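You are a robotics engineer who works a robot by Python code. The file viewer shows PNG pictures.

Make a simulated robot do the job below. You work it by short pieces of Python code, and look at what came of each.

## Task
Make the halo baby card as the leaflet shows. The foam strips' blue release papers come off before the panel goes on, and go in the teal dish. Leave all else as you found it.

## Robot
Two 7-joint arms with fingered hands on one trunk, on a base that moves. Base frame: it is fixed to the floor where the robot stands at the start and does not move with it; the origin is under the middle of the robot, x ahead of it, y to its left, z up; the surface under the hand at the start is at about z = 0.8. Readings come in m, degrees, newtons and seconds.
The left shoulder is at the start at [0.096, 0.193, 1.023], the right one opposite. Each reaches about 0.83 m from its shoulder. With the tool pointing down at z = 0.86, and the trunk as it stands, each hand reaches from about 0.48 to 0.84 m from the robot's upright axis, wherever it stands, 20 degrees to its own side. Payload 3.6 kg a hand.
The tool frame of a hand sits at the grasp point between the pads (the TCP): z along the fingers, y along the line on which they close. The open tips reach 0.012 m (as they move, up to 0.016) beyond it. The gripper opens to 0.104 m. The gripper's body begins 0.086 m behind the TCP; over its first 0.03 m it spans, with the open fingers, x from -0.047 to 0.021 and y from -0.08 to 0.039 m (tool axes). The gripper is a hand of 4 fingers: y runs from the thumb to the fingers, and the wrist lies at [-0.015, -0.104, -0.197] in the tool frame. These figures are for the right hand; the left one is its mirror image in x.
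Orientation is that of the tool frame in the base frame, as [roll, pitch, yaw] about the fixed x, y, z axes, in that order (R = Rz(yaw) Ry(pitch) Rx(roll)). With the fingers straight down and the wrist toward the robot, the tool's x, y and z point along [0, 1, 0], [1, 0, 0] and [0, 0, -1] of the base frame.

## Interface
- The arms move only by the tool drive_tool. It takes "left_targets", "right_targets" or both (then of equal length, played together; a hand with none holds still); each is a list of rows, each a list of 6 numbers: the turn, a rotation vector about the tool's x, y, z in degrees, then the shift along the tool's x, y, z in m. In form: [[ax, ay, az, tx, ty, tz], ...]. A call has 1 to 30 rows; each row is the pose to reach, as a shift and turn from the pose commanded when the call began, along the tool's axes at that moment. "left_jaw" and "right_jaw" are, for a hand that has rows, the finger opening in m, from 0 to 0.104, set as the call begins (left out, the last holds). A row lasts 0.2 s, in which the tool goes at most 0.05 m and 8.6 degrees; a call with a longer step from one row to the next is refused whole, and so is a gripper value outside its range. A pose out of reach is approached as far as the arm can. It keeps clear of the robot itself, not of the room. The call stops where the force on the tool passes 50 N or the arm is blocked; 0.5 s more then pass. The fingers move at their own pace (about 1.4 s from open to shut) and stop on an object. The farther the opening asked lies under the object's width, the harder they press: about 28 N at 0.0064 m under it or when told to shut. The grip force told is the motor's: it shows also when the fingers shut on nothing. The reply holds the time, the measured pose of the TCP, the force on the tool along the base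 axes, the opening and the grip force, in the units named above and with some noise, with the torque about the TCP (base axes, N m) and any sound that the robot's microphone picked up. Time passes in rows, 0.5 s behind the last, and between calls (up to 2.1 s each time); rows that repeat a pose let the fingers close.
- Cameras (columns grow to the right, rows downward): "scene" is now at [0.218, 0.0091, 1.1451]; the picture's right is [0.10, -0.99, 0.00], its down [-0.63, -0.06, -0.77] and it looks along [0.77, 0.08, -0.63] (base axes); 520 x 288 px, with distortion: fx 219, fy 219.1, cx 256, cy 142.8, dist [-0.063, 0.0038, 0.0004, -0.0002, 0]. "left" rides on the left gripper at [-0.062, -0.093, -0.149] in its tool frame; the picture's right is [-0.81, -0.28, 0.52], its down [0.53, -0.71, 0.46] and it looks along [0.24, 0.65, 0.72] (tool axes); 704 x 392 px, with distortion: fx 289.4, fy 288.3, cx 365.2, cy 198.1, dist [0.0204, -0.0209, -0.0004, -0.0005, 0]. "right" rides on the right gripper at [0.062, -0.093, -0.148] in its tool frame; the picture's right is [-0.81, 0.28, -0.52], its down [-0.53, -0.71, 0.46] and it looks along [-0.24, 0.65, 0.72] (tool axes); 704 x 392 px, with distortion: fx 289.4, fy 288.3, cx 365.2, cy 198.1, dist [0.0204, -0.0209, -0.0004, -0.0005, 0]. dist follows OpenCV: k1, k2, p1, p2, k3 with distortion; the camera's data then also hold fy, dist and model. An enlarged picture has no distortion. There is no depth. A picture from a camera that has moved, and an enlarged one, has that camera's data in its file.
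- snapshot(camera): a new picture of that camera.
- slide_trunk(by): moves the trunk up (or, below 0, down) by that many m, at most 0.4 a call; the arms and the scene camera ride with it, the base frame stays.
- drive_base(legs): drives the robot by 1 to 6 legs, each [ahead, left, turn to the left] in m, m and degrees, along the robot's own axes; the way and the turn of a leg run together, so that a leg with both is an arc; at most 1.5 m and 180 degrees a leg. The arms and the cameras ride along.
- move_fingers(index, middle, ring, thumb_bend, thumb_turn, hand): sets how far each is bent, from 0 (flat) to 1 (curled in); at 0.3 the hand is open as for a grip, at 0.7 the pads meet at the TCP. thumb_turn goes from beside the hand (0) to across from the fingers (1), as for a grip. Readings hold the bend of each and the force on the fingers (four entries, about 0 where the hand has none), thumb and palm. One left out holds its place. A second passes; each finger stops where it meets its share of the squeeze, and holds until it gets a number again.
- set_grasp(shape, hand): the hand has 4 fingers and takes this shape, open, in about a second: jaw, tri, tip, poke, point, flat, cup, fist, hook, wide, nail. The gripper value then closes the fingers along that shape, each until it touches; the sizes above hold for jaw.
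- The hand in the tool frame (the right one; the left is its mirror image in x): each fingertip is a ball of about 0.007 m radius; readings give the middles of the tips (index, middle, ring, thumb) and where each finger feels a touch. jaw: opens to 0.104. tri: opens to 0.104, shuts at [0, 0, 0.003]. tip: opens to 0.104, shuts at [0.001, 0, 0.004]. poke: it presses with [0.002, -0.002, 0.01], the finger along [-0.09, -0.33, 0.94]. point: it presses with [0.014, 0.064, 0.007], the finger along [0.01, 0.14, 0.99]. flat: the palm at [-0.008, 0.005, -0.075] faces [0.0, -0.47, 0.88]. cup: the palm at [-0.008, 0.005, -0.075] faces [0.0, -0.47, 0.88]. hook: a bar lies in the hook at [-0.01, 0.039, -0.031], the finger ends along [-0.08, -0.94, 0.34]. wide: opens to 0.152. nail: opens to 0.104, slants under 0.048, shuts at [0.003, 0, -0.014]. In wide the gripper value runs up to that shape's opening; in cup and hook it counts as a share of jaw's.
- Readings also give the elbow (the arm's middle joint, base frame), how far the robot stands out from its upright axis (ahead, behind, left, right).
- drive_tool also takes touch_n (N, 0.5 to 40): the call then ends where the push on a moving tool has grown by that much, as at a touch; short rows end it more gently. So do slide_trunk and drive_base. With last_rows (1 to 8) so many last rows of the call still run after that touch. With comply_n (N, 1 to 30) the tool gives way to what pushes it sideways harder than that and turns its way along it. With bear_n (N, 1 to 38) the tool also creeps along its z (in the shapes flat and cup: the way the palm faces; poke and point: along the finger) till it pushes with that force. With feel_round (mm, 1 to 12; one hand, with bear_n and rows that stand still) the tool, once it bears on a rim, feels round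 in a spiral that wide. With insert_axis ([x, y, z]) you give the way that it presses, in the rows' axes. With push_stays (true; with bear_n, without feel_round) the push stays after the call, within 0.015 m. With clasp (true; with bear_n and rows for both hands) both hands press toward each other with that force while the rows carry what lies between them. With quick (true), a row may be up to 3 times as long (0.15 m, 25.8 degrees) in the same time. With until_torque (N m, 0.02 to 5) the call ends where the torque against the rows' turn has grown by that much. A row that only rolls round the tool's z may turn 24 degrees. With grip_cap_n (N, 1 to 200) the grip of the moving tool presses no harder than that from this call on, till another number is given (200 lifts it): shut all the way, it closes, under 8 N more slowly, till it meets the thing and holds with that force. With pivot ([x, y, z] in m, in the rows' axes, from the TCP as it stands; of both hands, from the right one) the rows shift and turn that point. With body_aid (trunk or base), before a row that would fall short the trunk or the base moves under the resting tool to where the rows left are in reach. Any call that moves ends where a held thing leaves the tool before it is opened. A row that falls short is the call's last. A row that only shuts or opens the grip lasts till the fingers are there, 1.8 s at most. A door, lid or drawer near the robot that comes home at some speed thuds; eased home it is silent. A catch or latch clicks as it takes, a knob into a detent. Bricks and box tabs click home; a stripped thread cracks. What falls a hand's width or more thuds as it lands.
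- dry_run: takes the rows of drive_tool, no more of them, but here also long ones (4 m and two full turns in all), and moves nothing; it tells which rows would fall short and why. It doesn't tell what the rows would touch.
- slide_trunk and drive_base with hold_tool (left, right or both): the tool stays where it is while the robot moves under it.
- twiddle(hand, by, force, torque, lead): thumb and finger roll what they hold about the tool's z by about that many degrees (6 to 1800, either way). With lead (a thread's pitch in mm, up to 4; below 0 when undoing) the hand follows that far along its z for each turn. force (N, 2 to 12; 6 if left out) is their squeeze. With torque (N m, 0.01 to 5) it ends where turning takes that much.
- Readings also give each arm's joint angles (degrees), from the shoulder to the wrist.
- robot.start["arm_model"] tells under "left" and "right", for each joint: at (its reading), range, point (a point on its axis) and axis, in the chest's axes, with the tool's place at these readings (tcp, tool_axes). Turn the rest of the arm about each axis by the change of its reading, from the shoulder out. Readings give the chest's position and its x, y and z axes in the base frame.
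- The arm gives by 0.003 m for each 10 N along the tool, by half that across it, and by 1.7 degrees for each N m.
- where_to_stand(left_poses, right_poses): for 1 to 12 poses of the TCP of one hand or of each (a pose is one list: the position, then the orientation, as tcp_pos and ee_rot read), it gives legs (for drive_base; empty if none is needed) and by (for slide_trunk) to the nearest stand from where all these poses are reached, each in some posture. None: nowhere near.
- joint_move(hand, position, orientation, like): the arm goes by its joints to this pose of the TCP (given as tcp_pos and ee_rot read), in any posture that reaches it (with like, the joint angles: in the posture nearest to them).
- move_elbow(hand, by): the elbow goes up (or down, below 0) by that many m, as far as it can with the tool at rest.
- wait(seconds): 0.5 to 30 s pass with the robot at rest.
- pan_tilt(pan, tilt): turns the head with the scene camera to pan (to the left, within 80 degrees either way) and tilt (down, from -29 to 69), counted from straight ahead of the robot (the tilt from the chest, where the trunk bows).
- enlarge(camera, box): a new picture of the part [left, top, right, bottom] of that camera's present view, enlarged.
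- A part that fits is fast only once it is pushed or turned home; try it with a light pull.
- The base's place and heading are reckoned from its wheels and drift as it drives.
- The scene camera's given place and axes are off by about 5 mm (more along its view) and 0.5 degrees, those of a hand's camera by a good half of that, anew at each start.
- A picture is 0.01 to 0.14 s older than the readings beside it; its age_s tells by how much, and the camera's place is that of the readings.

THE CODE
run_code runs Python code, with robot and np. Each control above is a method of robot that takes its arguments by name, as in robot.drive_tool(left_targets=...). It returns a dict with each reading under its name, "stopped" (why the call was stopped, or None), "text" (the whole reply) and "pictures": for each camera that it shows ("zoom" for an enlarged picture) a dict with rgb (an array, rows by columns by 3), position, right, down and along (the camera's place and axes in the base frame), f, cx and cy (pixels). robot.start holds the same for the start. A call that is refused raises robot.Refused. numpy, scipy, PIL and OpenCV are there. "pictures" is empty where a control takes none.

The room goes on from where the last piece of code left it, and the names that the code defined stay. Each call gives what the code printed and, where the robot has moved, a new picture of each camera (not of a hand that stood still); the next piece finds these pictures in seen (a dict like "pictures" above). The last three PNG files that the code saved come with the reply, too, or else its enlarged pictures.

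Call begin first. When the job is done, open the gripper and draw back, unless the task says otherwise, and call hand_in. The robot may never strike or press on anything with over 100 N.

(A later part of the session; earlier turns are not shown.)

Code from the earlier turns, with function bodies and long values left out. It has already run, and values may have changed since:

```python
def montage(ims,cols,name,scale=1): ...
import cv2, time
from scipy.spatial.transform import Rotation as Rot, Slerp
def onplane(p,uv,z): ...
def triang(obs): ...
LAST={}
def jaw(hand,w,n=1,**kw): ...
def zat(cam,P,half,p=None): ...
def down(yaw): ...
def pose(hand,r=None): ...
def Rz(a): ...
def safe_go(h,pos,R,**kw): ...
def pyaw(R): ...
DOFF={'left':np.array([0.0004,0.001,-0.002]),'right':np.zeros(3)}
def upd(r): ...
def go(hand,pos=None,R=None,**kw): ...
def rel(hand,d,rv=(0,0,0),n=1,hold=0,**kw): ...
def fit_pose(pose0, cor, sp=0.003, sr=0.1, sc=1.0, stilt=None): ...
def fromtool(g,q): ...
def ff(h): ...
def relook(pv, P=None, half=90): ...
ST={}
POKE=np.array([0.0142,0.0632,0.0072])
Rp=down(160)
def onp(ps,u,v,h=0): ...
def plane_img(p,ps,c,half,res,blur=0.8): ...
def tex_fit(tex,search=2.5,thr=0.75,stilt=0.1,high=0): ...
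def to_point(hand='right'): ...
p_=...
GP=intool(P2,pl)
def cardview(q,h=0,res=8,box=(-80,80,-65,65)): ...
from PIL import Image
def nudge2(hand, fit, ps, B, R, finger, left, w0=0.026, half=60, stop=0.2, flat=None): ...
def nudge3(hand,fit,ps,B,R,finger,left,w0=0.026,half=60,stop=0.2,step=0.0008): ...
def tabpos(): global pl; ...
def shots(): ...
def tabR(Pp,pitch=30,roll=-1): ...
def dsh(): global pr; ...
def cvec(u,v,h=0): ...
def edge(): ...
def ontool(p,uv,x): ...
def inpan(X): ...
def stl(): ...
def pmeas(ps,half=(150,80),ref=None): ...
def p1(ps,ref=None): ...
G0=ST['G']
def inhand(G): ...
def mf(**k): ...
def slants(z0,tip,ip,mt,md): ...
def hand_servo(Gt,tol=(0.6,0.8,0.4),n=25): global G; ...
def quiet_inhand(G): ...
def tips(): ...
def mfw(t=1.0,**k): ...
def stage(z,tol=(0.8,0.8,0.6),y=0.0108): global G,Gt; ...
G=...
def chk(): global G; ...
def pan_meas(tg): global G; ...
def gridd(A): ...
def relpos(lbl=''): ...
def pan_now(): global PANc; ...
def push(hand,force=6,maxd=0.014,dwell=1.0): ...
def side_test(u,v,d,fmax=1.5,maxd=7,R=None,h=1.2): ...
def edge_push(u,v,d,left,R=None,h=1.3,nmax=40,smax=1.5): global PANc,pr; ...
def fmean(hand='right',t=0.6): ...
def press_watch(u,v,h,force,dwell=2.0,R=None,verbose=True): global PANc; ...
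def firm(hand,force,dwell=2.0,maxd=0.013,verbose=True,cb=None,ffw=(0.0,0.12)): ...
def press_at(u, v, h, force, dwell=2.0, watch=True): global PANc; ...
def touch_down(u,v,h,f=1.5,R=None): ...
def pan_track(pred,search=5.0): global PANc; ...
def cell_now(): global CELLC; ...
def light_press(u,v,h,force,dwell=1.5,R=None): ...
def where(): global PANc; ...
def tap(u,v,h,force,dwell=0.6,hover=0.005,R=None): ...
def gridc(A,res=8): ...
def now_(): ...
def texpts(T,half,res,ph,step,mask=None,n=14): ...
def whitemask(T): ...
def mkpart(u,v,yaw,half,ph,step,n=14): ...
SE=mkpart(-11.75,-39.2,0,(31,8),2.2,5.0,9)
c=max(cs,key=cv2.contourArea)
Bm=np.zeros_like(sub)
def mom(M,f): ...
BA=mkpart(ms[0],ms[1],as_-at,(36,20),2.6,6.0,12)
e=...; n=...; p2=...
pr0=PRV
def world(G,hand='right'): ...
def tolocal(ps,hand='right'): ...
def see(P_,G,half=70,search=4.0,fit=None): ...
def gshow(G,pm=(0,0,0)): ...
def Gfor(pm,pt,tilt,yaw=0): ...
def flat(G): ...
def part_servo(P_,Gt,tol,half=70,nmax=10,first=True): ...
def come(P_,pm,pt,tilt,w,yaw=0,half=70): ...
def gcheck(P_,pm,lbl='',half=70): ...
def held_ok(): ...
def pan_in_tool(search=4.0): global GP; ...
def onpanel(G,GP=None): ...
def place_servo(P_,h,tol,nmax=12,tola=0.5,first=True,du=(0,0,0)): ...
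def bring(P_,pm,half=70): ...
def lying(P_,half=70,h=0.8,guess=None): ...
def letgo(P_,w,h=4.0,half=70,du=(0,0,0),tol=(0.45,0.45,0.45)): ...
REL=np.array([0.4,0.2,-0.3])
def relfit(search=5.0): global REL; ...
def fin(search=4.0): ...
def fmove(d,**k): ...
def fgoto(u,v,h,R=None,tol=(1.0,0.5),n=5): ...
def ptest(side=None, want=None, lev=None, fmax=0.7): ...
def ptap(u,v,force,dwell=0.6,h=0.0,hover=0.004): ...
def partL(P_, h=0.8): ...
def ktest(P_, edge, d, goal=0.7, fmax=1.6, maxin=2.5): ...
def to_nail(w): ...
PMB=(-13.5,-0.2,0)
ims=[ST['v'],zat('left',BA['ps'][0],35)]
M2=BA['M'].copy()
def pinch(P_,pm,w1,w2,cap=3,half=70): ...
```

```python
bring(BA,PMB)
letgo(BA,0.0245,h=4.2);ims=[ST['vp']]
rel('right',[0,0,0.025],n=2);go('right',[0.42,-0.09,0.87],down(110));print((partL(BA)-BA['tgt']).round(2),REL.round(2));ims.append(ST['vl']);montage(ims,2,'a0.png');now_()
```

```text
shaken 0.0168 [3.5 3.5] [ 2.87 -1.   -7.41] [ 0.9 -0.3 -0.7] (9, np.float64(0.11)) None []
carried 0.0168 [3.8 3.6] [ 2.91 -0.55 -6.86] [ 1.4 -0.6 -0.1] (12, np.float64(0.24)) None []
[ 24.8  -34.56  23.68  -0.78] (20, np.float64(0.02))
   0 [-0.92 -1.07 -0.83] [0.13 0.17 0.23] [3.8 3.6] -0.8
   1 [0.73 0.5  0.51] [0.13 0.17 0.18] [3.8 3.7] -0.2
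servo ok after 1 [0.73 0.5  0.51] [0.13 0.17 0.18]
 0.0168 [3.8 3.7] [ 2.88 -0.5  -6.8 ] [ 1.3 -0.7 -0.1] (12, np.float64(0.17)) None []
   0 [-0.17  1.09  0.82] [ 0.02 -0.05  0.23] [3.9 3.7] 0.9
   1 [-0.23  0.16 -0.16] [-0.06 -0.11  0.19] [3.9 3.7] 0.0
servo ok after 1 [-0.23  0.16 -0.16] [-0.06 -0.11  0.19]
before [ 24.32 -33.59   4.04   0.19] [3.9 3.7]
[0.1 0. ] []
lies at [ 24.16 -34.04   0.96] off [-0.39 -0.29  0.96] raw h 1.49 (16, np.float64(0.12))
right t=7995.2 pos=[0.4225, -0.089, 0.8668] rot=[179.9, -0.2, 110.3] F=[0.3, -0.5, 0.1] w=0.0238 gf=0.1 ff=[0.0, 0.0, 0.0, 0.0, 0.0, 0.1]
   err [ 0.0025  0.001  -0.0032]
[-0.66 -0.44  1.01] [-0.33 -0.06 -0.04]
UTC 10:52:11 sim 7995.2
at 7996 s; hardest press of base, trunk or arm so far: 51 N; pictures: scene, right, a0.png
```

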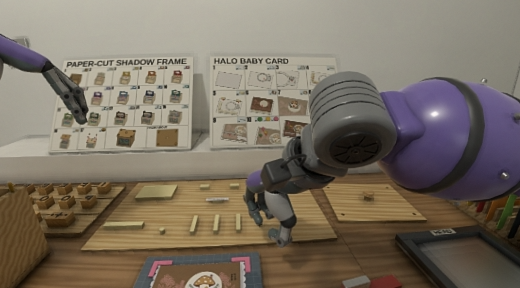

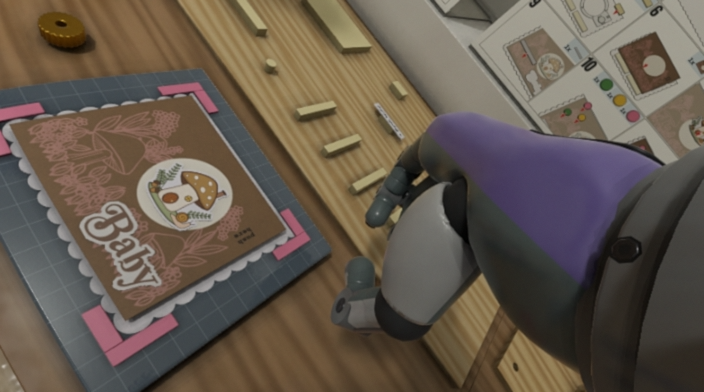

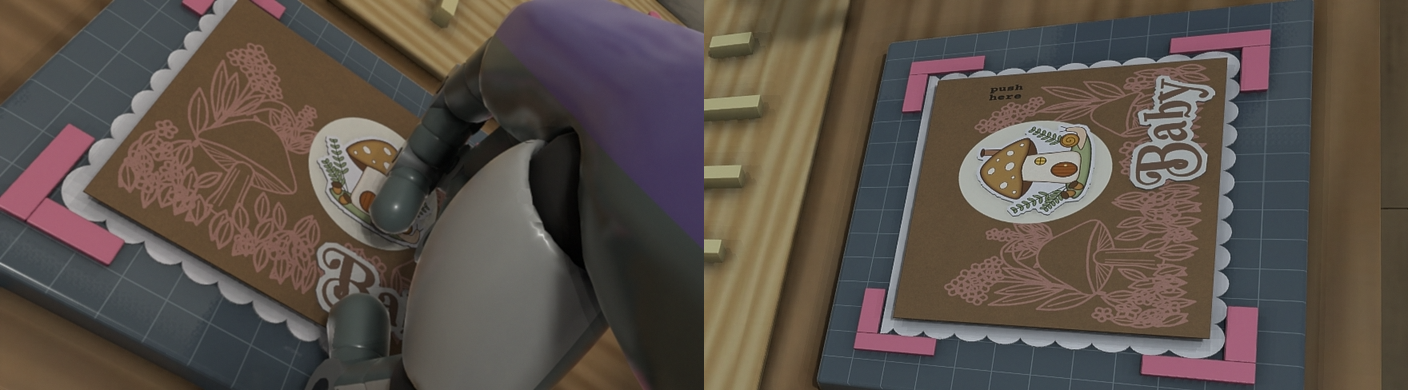

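```python
def topimg(h=0.8,half=150):
    pan_in_tool(7.0);q=ST['vp'];ps=fromtool(GP,pr0);z=relook(pr0,ps[0],half)
    return plane_img(z,(onp(ps,0,0,h),ps[1]),(0,0),(80,65),0.125,blur=0)[:1040,:1280].copy()
im=topimg();cv2.polylines(im,[c if isinstance(c,np.ndarray) and c.ndim==3 else max(cv2.findContours(Bm,cv2.RETR_EXTERNAL,cv2.CHAIN_APPROX_NONE)[0],key=len)],True,(255,0,0),1)
Image.fromarray(im[660:930,600:1140]).resize((1350,675),Image.LANCZOS).save('a0.png')
```

```text
at 7999 s; hardest press of base, trunk or arm so far: 51 N; pictures: a0.png
```

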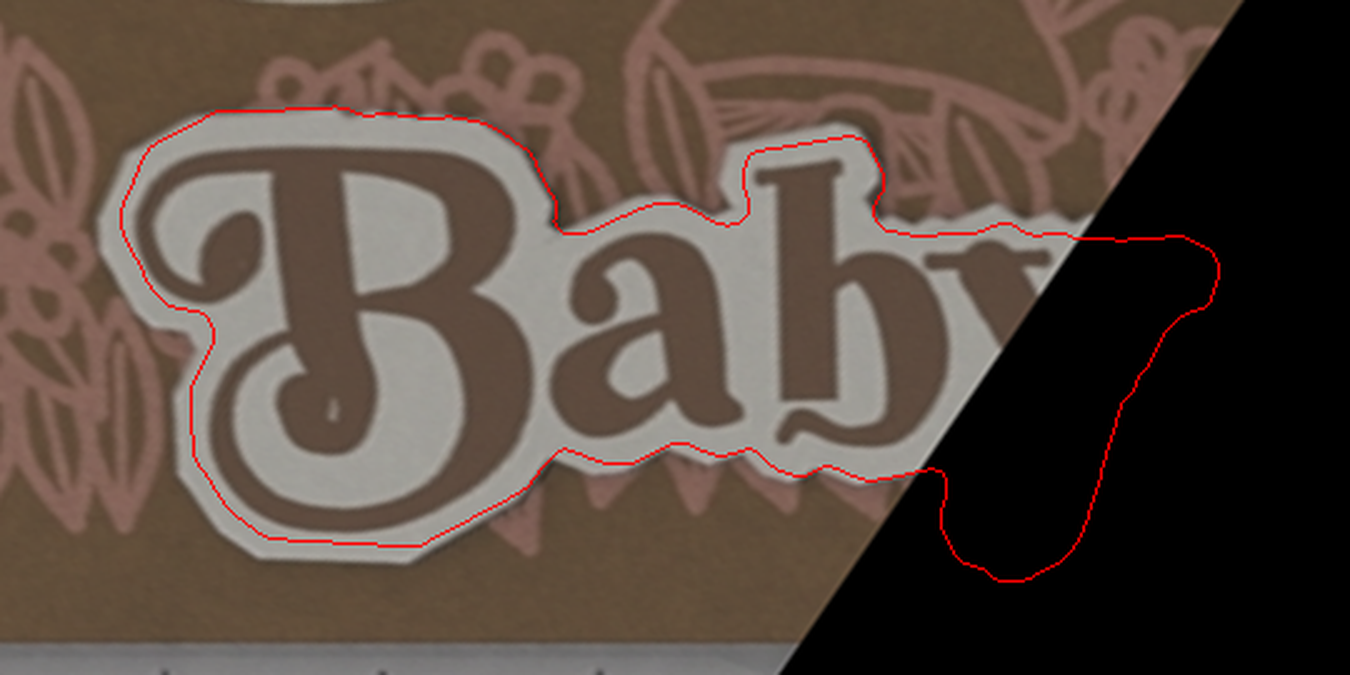

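```python
now_()
safe_go('right',[0.385,-0.09,0.87],down(150));to_point();fin(7.0)
ktest(BA,(26,5.9),(0,-1),goal=0.48,fmax=1.3,maxin=2.0)
a=BA['at'];print(a-BA['tgt'])
if abs(a[2])<2 and np.linalg.norm((a-BA['tgt'])[:2])<1.4:
    for du,dv in ((1,0),(-14,0),(20,-1)): ptap(round(a[0]+du,1),round(a[1]+dv,1),7,dwell=0.8,h=0.8)
    rel('right',[0,0,0.025],n=2);go('right',onp(ST['panw'],55,20,30)-Rp@POKE,Rp);print((partL(BA)-BA['tgt']).round(2),REL.round(2))
now_()
```

```text
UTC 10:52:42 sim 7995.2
     [ 50.1 -20.    1.4] 0.6 0 0.0
     [ 50.5 -20.4   1.9] 1.0 0 0.0
     [ 50.8 -20.6   2.4] 0.4 0 0.0
     [ 51.2 -20.6   3.1] 0.3 0 0.0
     [ 51.1 -21.4   3.1] 0.8 0 0.0
     [ 50.8 -21.3   3.3] 0.3 0 0.0
     [ 49.3 -22.4   2.1] 0.9 -0.0 -0.09
     [ 47.8 -23.4   1.2] 0.7 0.29 -0.1
part loose [-0.72 -0.75  0.66] panel [-0.39 -0.13 -0.09]
[-0.7227 -0.7453  0.6572]
(np.float64(24.8), np.float64(-34.5)) [-0.4 -1.6  8.7]; (np.float64(9.8), np.float64(-34.5)) [-0.3 -0.9  8.5]; right t=8057.3 pos=[0.3322, -0.079, 0.8244] rot=[179.9, -0.1, 160.0] F=[0.5, 0.5, 0.5] w=0.0 gf=0.1 ff=[0.6, 0.1, 0.0, 0.0, 0.0, 0.1]
   err [-0.0009  0.0019 -0.0023]
(np.float64(43.8), np.float64(-35.5)) [-0.2 -1.   6.3]; [-0.71 -0.75  0.64] [-0.18 -0.44  0.23]
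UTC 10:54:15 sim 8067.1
at 8068 s; hardest press of base, trunk or arm so far: 51 N; pictures: scene, right, 18769_zoom.png, 18770_zoom.png, 18798_zoom.png
```

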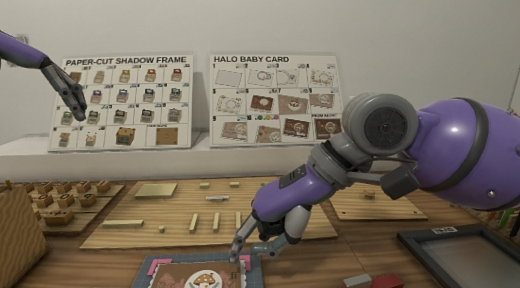

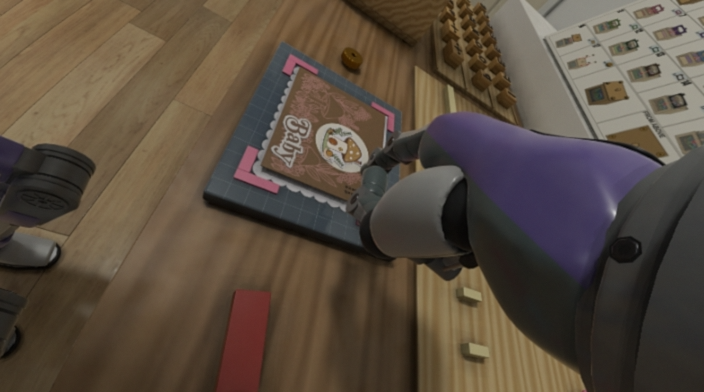

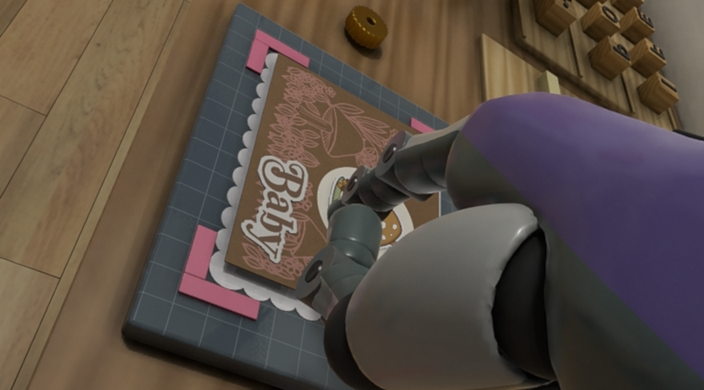

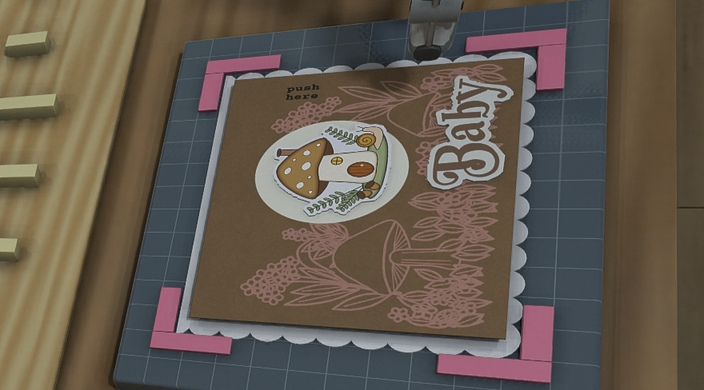

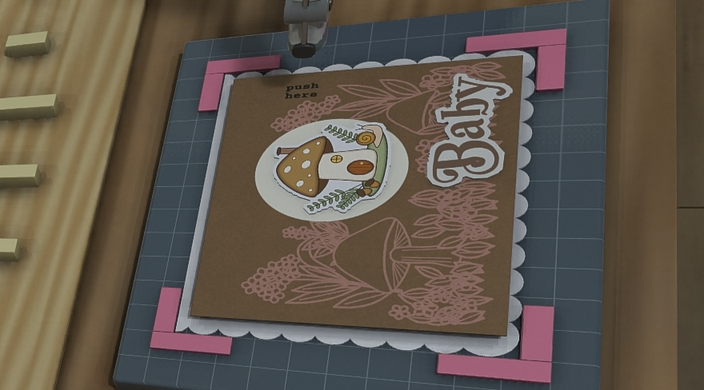

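```python
now_()
ktest(BA,(-23.7,5.5),(1,0),goal=0.7,fmax=1.3,maxin=2.0)
PANc=(ST['panw'][0]+DOFF['right'],ST['panw'][1])
rel('right',[0,0,0.02],n=2);safe_go('right',[0.47,-0.04,0.875],down(110));to_nail(0.016)
M2=SE['M'].copy();M2[:,int(M2.shape[1]//2+8*8):]=0
SE['tex']['pts']=[p for p in SE['tex']['pts'] if abs(p[0])<24]+texpts(SE['tex']['T'],None,0.125,2.2,3.0,M2,9)
PMS=(0,0,0)
ok=come(SE,PMS,(3.2,-0.8,-8.0),-0.7,0.016)
ims=[ST['v'],zat('left',SE['ps'][0],35)];montage(ims,2,'a0.png');now_()
```

```text
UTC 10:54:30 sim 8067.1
right t=8072.2 pos=[0.3458, -0.032, 0.836] rot=[-179.9, 0.4, 160.0] F=[0.2, -0.5, -0.3] w=0.0961 gf=0.0 ff=[0.0, 0.0, 0.0, 0.0, 0.0, 0.0]
   err [-0.0005 -0.0031  0.0009]
     [ -7.2 -28.8   1.3] 0.5 0 0.0
     [ -5.3 -29.1   1.5] 0.3 0.06 0.02
     [ -5.  -29.1   1. ] 0.2 0.11 -0.02
     [ -3.7 -29.4   1.2] 0.6 0.09 0.02
     [ -3.4 -29.4   0.6] 1.6 0.06 0.5
part holds [-0.76 -0.9   0.2 ] panel [ 0.81 -0.48  0.35]
right t=8101.9 pos=[0.4688, -0.0437, 0.8754] rot=[-179.8, 0.2, 109.9] F=[0.4, 0.2, 0.6] w=0.0958 gf=0.0 ff=[0.1, 0.0, 0.1, 0.0, 0.0, 0.0]
   err [-0.0012 -0.0037  0.0004]
[ 2.06 -2.16 15.24] [-0.2 -0.2 -0. ] (11, np.float64(0.08))
   0 [-0.2  -1.64  0.82] [-0.4   0.05 -0.2 ] [0. 0.] -0.9
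   1 [-0.15 -0.35 -0.86] [-0.3   0.04 -0.58] [0.1 0. ] -0.1
servo ok after 1 [-0.15 -0.35 -0.86] [-0.3   0.04 -0.58]
   0 [0.14 0.44 1.25] [ 0.3  -0.04  0.15] [0.  0.1] -0.2
   1 [0.22 0.48 1.21] [ 0.3  -0.04  0.12] [0. 0.] -0.1
   2 [ 0.04 -0.65  0.2 ] [ 0.3  -0.04  0.22] [0. 0.] 0.2
servo ok after 2 [ 0.04 -0.65  0.2 ] [ 0.3  -0.04  0.22]
[ 3.29 -0.14 -7.77] [0.4 0.1 0.2] (13, np.float64(0.04)) [0. 0.]
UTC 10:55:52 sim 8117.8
at 8120 s; hardest press of base, trunk or arm so far: 51 N; pictures: scene, right, a0.png
```

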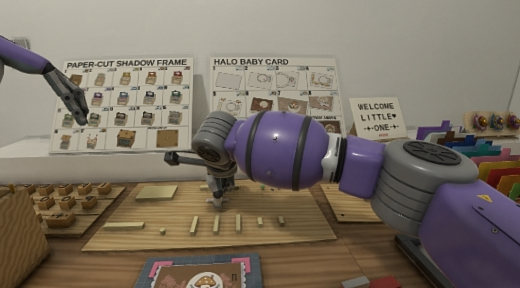

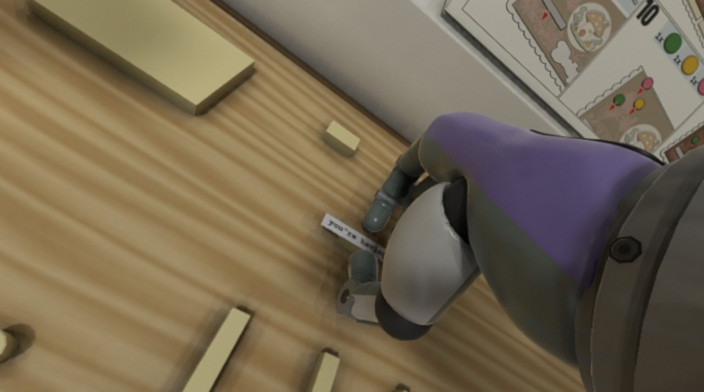

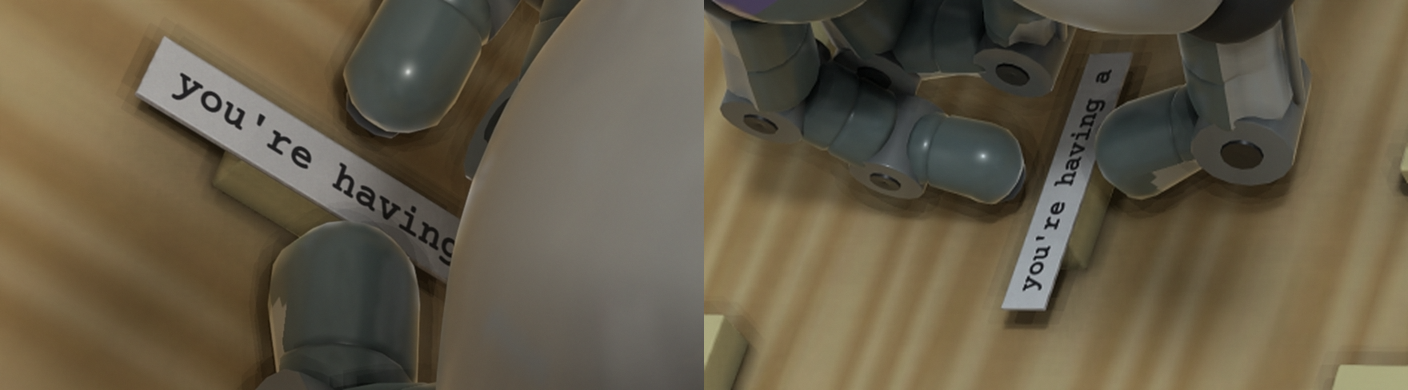

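```python
import inspect
print(now_())
```

```text
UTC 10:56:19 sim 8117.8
None
at 8120 s; hardest press of base, trunk or arm so far: 51 N; pictures: none, as the robot has not moved
```

```python
print(SE['tgt'],PMS)
pinch(SE,PMS,0.008,0.0)
```

```text
(-31.2, -29.9, 0.0) (0, 0, 0)
open 0.016 [0. 0.] [ 3.36 -0.24 -7.68] [0.4 0.1 0.2] (13, np.float64(0.03)) None []
near 0.0096 [0.1 0. ] [ 3.31 -0.17 -7.6 ] [0.6 0.  0.2] (11, np.float64(0.06)) None []
shut 0.0043 [3.4 0.5] [ 3.84 -0.95 -7.3 ] [ 0.7 -0.4  0.2] (8, np.float64(0.04)) None []
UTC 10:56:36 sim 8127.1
at 8129 s; hardest press of base, trunk or arm so far: 51 N; pictures: scene, right, a0.png
```

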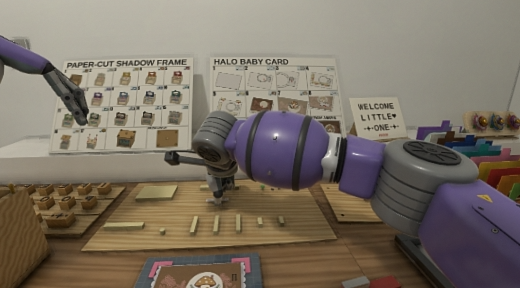

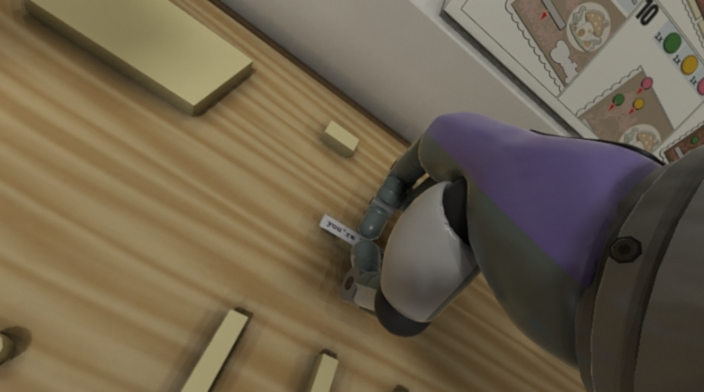

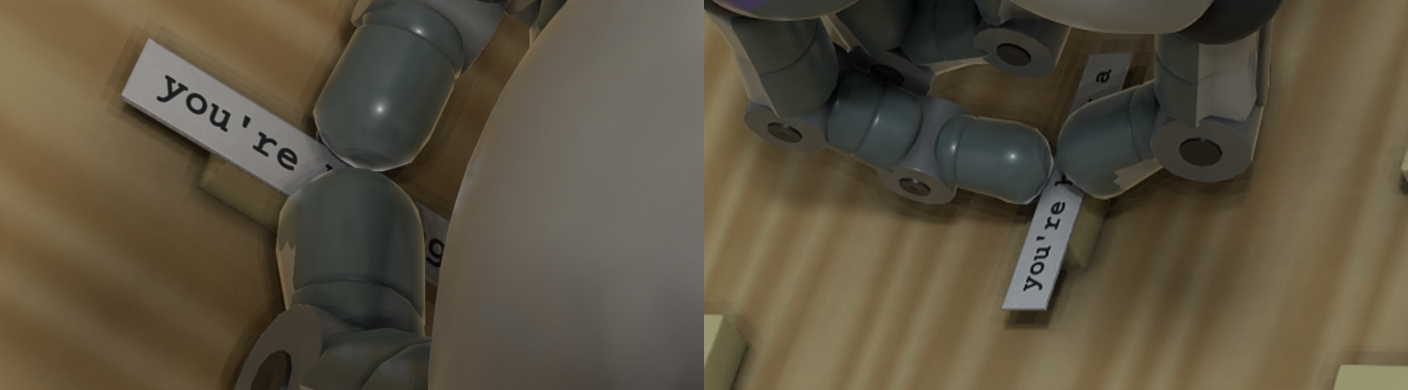

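```python
upd(robot.wait(seconds=1.5));gcheck(SE,PMS,'wait');print(LAST['text'][-900:])
montage([relook(pr0,SE['ps'][0],30),zat('left',SE['ps'][0],18)],2,'a0.png')
```

```text
wait 0.0043 [3.5 0.7] [ 3.88 -1.03 -7.42] [ 0.8 -0.2  0. ] (8, np.float64(0.05)) None []
, -0.1]
right_mean force: [2.3, -0.8, 0.79]
right_torque: [-0.02, 0.01, -0.04]
right_grip_width: 0.0043
right_grip_force: 2.4
right_shape: nail
right_bend: [0.75, 0.97, 0.98, 0.5, 1.0]
right_finger forces: [3.5, 0.0, 0.1, 0.0, 0.7, 0.0]
right_fingertips: [[0.0047, 0.0078, -0.0134], [-0.0089, -0.0031, -0.0525], [-0.025, -0.0058, -0.0605], [0.0029, -0.01, -0.016]]
right_touch: [[0.0039, 0.0039, -0.0083], -, -, [0.0053, -0.0051, -0.0095]]
right_joint angles: [136.9, 16.6, -89.2, 74.4, 60.6, -78.3, 67.6]
right_elbow: [0.3331, -0.2537, 0.982]
trunk travel left (down, up): [-0.178, 0.358]
robot x, y, heading: [-0.0882, 0.0001, 0.0]
stands out: [0.759, 0.298, 0.468, 0.319]
chest position: [0.0116, 0.0005, 0.9587]
chest axes: [[0.7578, 0.0021, -0.6524], [-0.0027, 1.0, 0.0001], [0.6524, 0.0017, 0.7578]]
head pan, tilt: [-12.0, 18.1]
hardest press of base, trunk or arm so far: 51 N
stops so far: 1
at 8135 s; hardest press of base, trunk or arm so far: 51 N; pictures: scene, a0.png
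```

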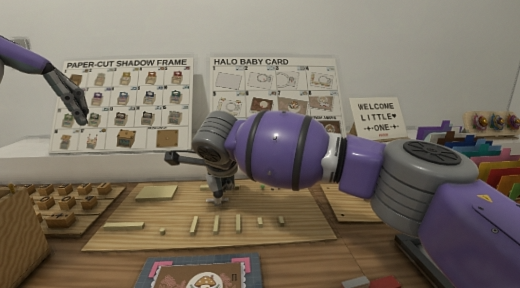

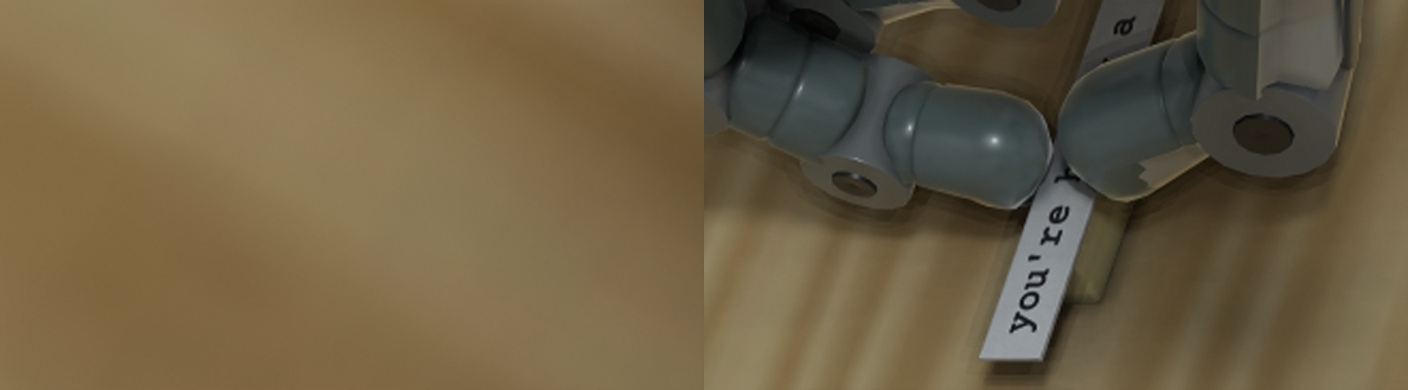

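```python
ims=[]
for k in range(2):
    rel('right',[0,0,0.002],n=3,hold=2);gcheck(SE,PMS,'up');print(LAST['right_touch'],LAST.get('right_force'));ims+=[ST['v'],zat('left',SE['ps'][0],25)]
montage(ims,2,'a0.png')
```

```text
up 0.0028 [3.  2.6] [ 3.85 -3.09 -7.26] [-7.5  0.4 -0.5] (8, np.float64(0.13)) None []
[[0.0021, 0.002, -0.0091], None, None, [0.0049, -0.0064, -0.0089]] [0.6, -0.2, -0.5]
piece not found
Traceback (most recent call last):
  File "code380", line 3, in <module>
    rel('right',[0,0,0.002],n=3,hold=2);gcheck(SE,PMS,'up');print(LAST['right_touch'],LAST.get('right_force'));ims+=[ST['v'],zat('left',SE['ps'][0],25)]
                                        ~~~~~~^^^^^^^^^^^^^
  File "code361", line 2, in gcheck
    ST['G']=see(P_,ST['G'],half);print(lbl,LAST['right_grip_width'],ff('right')[[0,4]],gshow(ST['G'],pm),LAST['stopped'],[s for s in extra() if 'heard' in s])
            ~~~^^^^^^^^^^^^^^^^^
  File "code358", line 9, in see
    if n<3: raise RuntimeError('piece lost')
            ^^^^^^^^^^^^^^^^^^^^^^^^^^^^^^^^
RuntimeError: piece lost
at 8141 s; hardest press of base, trunk or arm so far: 51 N; pictures: scene, right, 18865_zoom.png, 18867_zoom.png, 18869_zoom.png
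```

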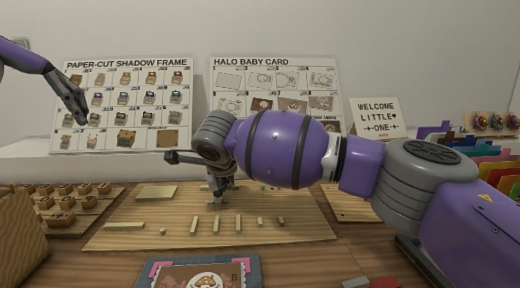

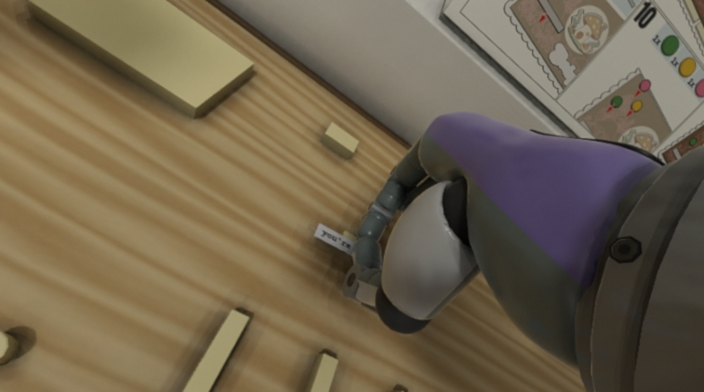

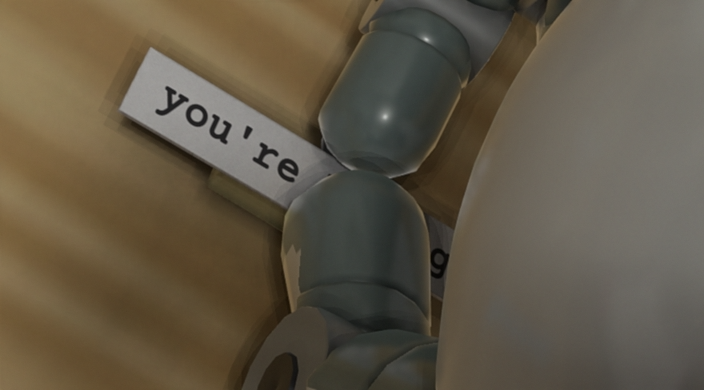

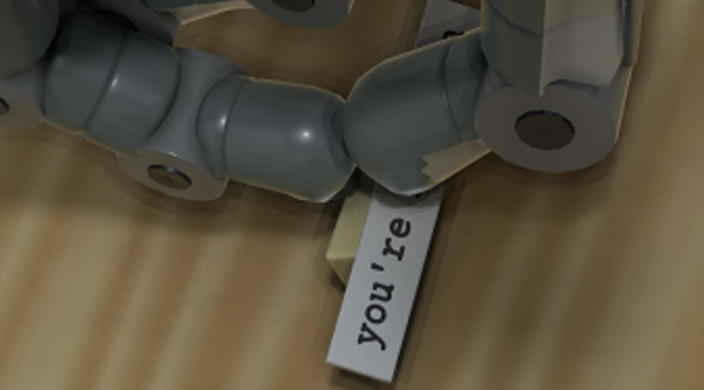

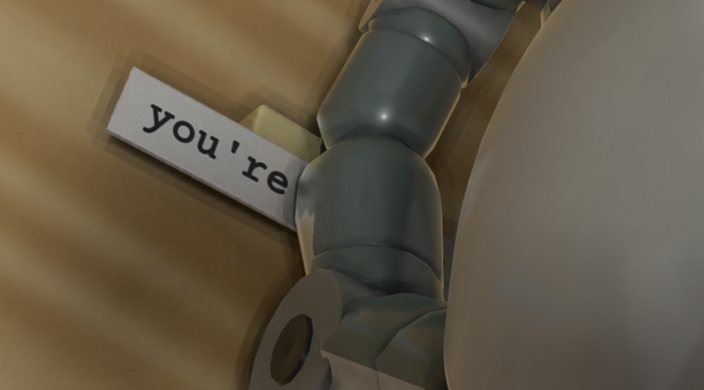

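```python
print(LAST['right_grip_width'],ff('right'),LAST['right_touch'],LAST['right_fingertips'])
G0=ST['G'];Gg=(G0[0]+np.array([0,-0.003,0.002]),Gfor(PMS,(0,0,0),-0.7)[1])
G=see(SE,Gg,70,7.0);print(gshow(G));print(world(G)[0],SE['ps'][0],ST['psw'][0])
vl=zat('left',SE['ps'][0],40)
p2,n,e=tex_fit(SE['tex'],search=7,thr=0.65,stilt=0.2)([vl],SE['ps']);print(p2[0],n,e,Rot.from_matrix(p2[1]).as_euler('xyz',degrees=True))
montage([ST['v'],vl,zat('left',SE['ps'][0],20),zat('scene',SE['ps'][0],40)],2,'a0.png')
```

```text
Traceback (most recent call last):
  File "code381", line 1, in <module>
    print(LAST['right_grip_width'],ff('right'),LAST['right_touch'],LAST['right_fingertips'])
                                               ~~~~^^^^^^^^^^^^^^^
KeyError: 'right_touch'
at 8141 s; hardest press of base, trunk or arm so far: 51 N; pictures: none, as the robot has not moved
```

```python
print(LAST['right_grip_width'],ff('right'),LAST['right_fingertips'])
G0=ST['G'];Gg=(G0[0]+np.array([0,-0.003,0.002]),Gfor(PMS,(0,0,0),-0.7)[1])
try:
    G=see(SE,Gg,70,7.0);print(gshow(G));print(world(G)[0],SE['ps'][0],ST['psw'][0])
except Exception as e: print(e)
vl=zat('left',SE['ps'][0],40)
p2,n,e=tex_fit(SE['tex'],search=7,thr=0.65,stilt=0.2)([vl],SE['ps']);print(p2[0],n,e,Rot.from_matrix(p2[1]).as_euler('xyz',degrees=True))
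montage([ST['v'],vl,zat('left',SE['ps'][0],20),zat('scene',SE['ps'][0],40)],2,'a0.png')
```

```text
0.0 [0.  0.  0.1 0.  0.1 0.1] [[0.0033, 0.0052, -0.0135], [-0.0089, -0.0031, -0.0525], [-0.025, -0.0058, -0.0605], [0.0027, -0.0086, -0.0159]]
[ 3.8  -5.88 -5.5 ] [-1.9 -0.8 -2.3] (8, np.float64(0.12))
[ 0.6112 -0.0166  0.8144] [ 0.6176 -0.0184  0.8147] [ 0.618  -0.0184  0.8154]
piece not found
[ 0.6176 -0.0184  0.8147] 0 99 [ -0.3383   0.0035 -97.3556]
at 8146 s; hardest press of base, trunk or arm so far: 51 N; pictures: a0.png
```

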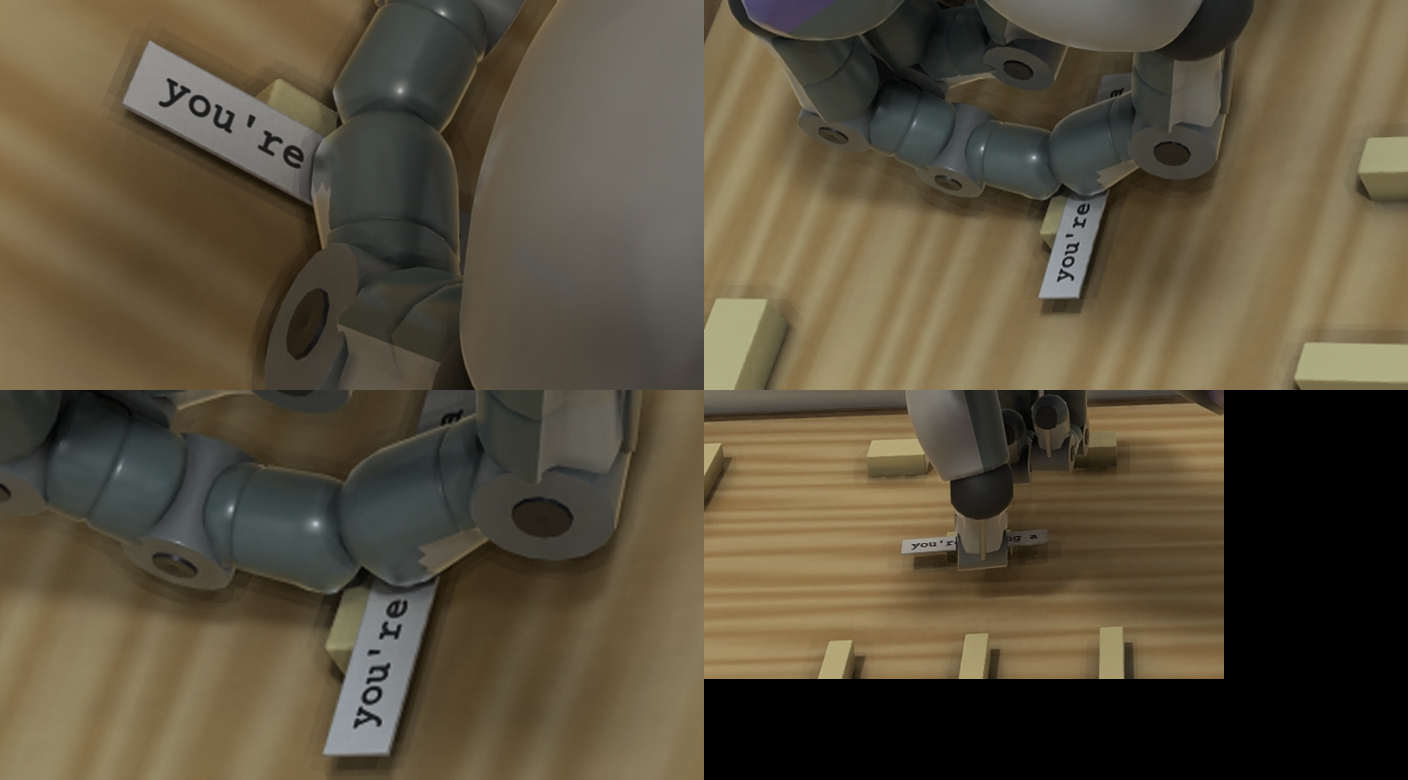

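```python
rel('right',[0,0,0.004],n=3);rel('right',[0,0,0.026],n=4)
jaw('right',0.022,4,grip_cap_n=3)
ps=world(G) if False else (np.array([0.6112,-0.0166,0.8146]),Rz(pyaw(SE['ps'][1])-90-2.3))
G=see(SE,tolocal(ps),70,6.0);p_=world(G);print(p_[0],pyaw(p_[1]),gshow(G))
vl=zat('left',ps[0],30)
montage([ST['v'],vl,zat('right',ps[0],35),zat('scene',ps[0],20)],2,'a0.png')
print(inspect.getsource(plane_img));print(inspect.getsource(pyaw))
```

```text
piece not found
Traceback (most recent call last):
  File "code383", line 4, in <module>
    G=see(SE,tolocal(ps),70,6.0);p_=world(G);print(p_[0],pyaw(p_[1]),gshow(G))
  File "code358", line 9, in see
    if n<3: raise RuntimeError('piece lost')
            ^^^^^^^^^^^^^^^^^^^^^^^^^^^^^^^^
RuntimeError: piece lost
at 8153 s; hardest press of base, trunk or arm so far: 51 N; pictures: scene, right, 18881_zoom.png
```

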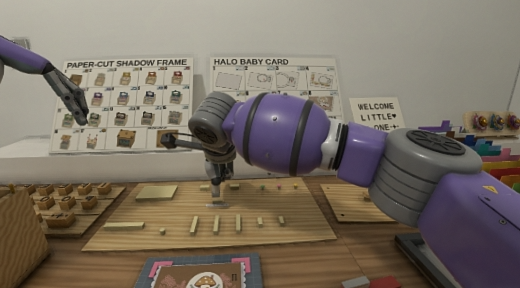

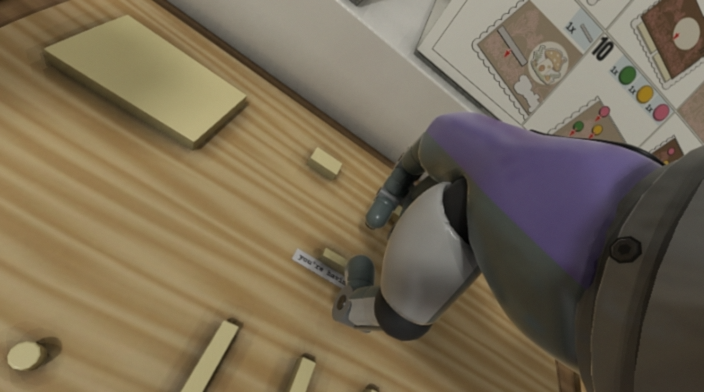

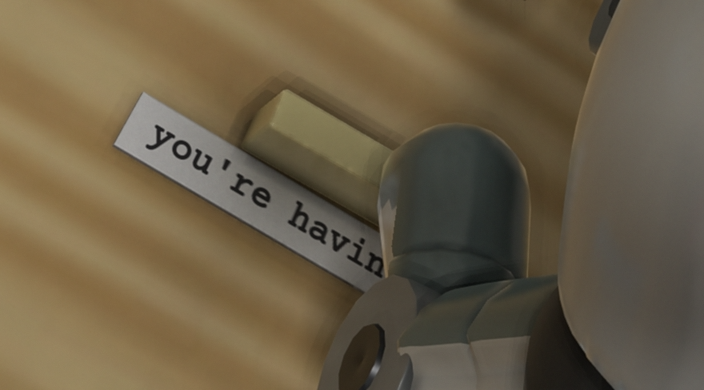

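```python
rel('right',[0.0,-0.02,0.015],n=4)
ps=(np.array([0.607,-0.0166,0.8049]),SE['ps'][1])
vl=zat('left',ps[0],40);vr=zat('right',ps[0],45)
montage([vr,vl,zat('scene',ps[0],20)],2,'a0.png')
print(pose('right'),pyaw(SE['ps'][1]))
```

```text
(array([ 0.6167, -0.0428,  0.8543]), array([[ 0.1236,  0.9922,  0.0128],
       [ 0.9923, -0.1237,  0.0037],
       [ 0.0052,  0.0122, -0.9999]])) -7.355574990250994
at 8159 s; hardest press of base, trunk or arm so far: 51 N; pictures: scene, right, a0.png
```

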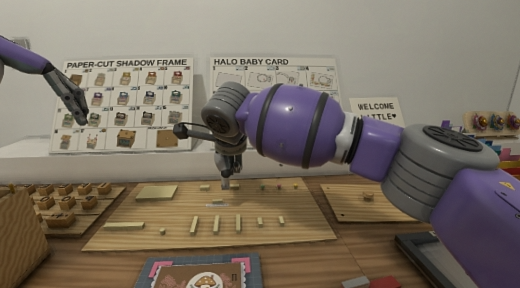

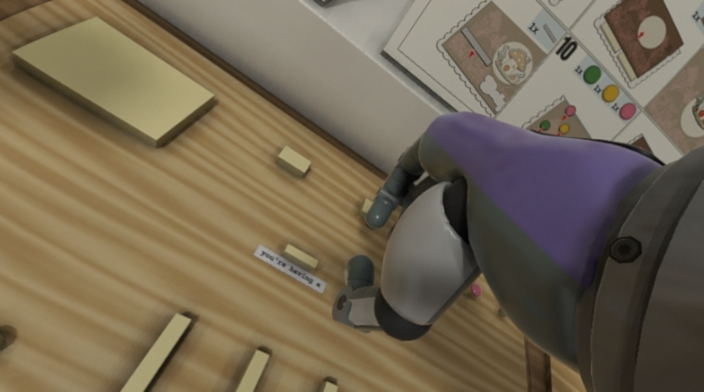

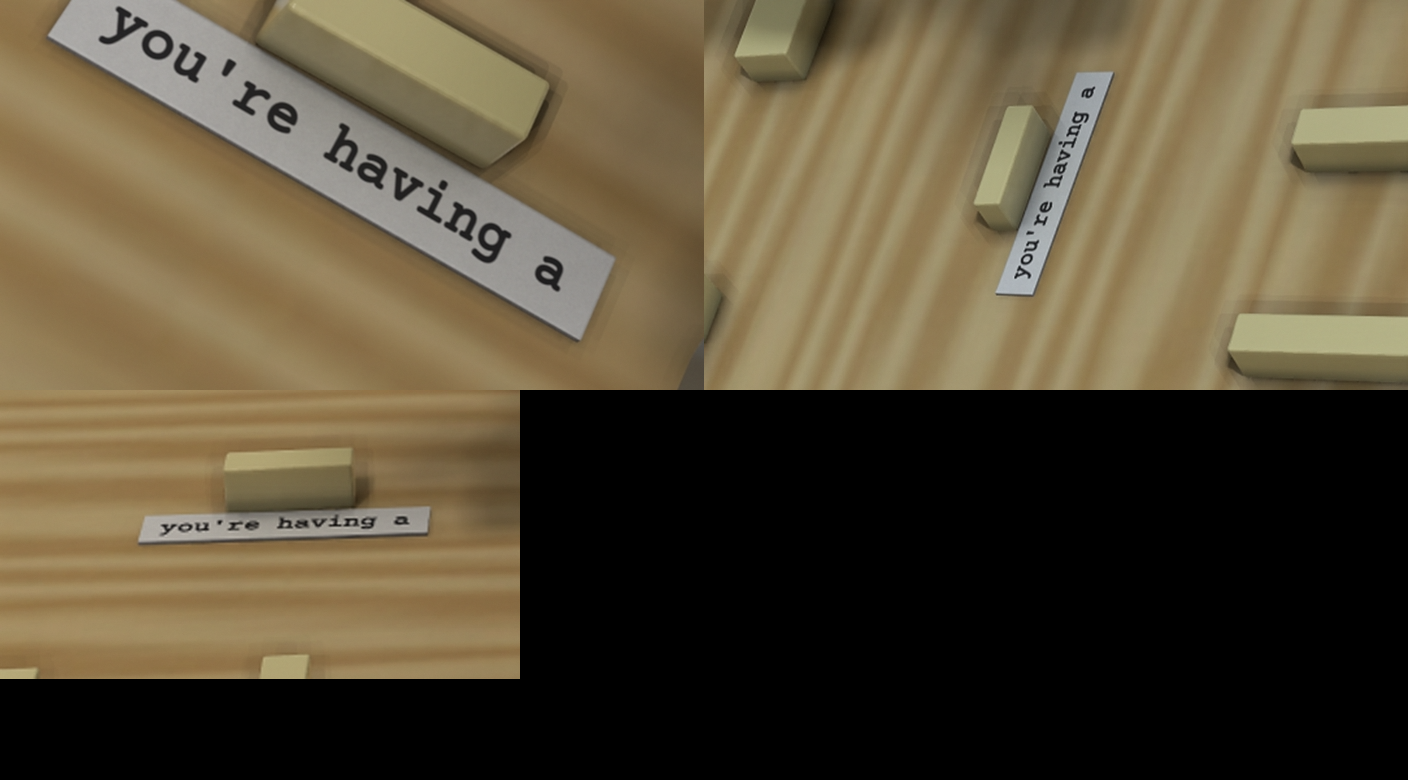

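```python
import types
fs=[(k,v.__code__.co_filename) for k,v in globals().items() if isinstance(v,types.FunctionType)]
fs.sort(key=lambda t:int(''.join(c for c in t[1] if c.isdigit()) or 0))
print(' '.join('%s:%s'%(k,f.replace('code','')) for k,f in fs))
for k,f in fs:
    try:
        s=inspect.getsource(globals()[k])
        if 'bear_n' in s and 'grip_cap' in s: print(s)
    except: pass
vr=zat('right',ps[0],60)
p2,n,e=SE['fit']([vr],ps,7.0);print(p2[0],pyaw(p2[1]),n,e)
p3,n,e=SE['fit']([vr,vl],p2,3.0);print(p3[0],pyaw(p3[1]),n,e)
print(DOFF)
```

```text
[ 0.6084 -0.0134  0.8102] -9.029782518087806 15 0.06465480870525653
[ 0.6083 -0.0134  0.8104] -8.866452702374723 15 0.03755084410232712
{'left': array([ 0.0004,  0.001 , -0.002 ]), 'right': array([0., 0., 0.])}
at 8161 s; hardest press of base, trunk or arm so far: 51 N; pictures: 18892_zoom.png
```

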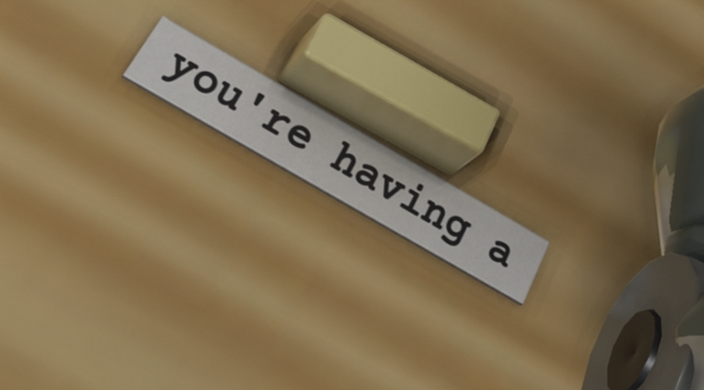

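```python
vr=zat('right',p2[0],50);vl=zat('left',p2[0],30)
def big(p,s=2): return cv2.resize(np.asarray(p['rgb']),None,fx=s,fy=s,interpolation=cv2.INTER_CUBIC)
from PIL import Image
Image.fromarray(big(vr)).save('a0.png');Image.fromarray(big(vl)).save('a1.png')
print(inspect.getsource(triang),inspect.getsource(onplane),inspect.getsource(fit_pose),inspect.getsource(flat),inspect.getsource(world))
```

```text
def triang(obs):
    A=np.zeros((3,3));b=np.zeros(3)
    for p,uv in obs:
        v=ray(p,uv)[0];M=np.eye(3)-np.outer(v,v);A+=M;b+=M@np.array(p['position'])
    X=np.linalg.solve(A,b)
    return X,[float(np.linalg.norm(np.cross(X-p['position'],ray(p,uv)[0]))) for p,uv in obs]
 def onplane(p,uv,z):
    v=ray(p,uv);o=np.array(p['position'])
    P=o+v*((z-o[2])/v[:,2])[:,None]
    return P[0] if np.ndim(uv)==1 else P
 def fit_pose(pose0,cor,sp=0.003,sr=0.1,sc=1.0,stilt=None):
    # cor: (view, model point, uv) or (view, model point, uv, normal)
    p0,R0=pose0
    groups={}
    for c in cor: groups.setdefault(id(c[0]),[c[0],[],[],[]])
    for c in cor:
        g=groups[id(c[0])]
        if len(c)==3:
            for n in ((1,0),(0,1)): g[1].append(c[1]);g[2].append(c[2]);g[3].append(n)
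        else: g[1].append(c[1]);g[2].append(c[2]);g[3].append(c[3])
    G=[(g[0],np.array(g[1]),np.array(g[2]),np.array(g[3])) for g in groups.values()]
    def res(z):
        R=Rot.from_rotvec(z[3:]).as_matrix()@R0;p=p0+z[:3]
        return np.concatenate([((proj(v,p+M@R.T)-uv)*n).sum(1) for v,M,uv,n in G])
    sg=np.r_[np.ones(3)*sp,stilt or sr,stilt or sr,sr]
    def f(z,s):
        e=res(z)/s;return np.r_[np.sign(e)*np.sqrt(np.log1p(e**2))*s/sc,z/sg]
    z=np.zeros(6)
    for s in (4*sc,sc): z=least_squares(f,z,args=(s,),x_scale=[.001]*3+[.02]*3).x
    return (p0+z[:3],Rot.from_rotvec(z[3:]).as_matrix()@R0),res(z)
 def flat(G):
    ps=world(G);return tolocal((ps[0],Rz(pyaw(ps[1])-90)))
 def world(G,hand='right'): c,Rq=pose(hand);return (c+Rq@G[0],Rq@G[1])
at 8164 s; hardest press of base, trunk or arm so far: 51 N; pictures: a0.png, a1.png
```

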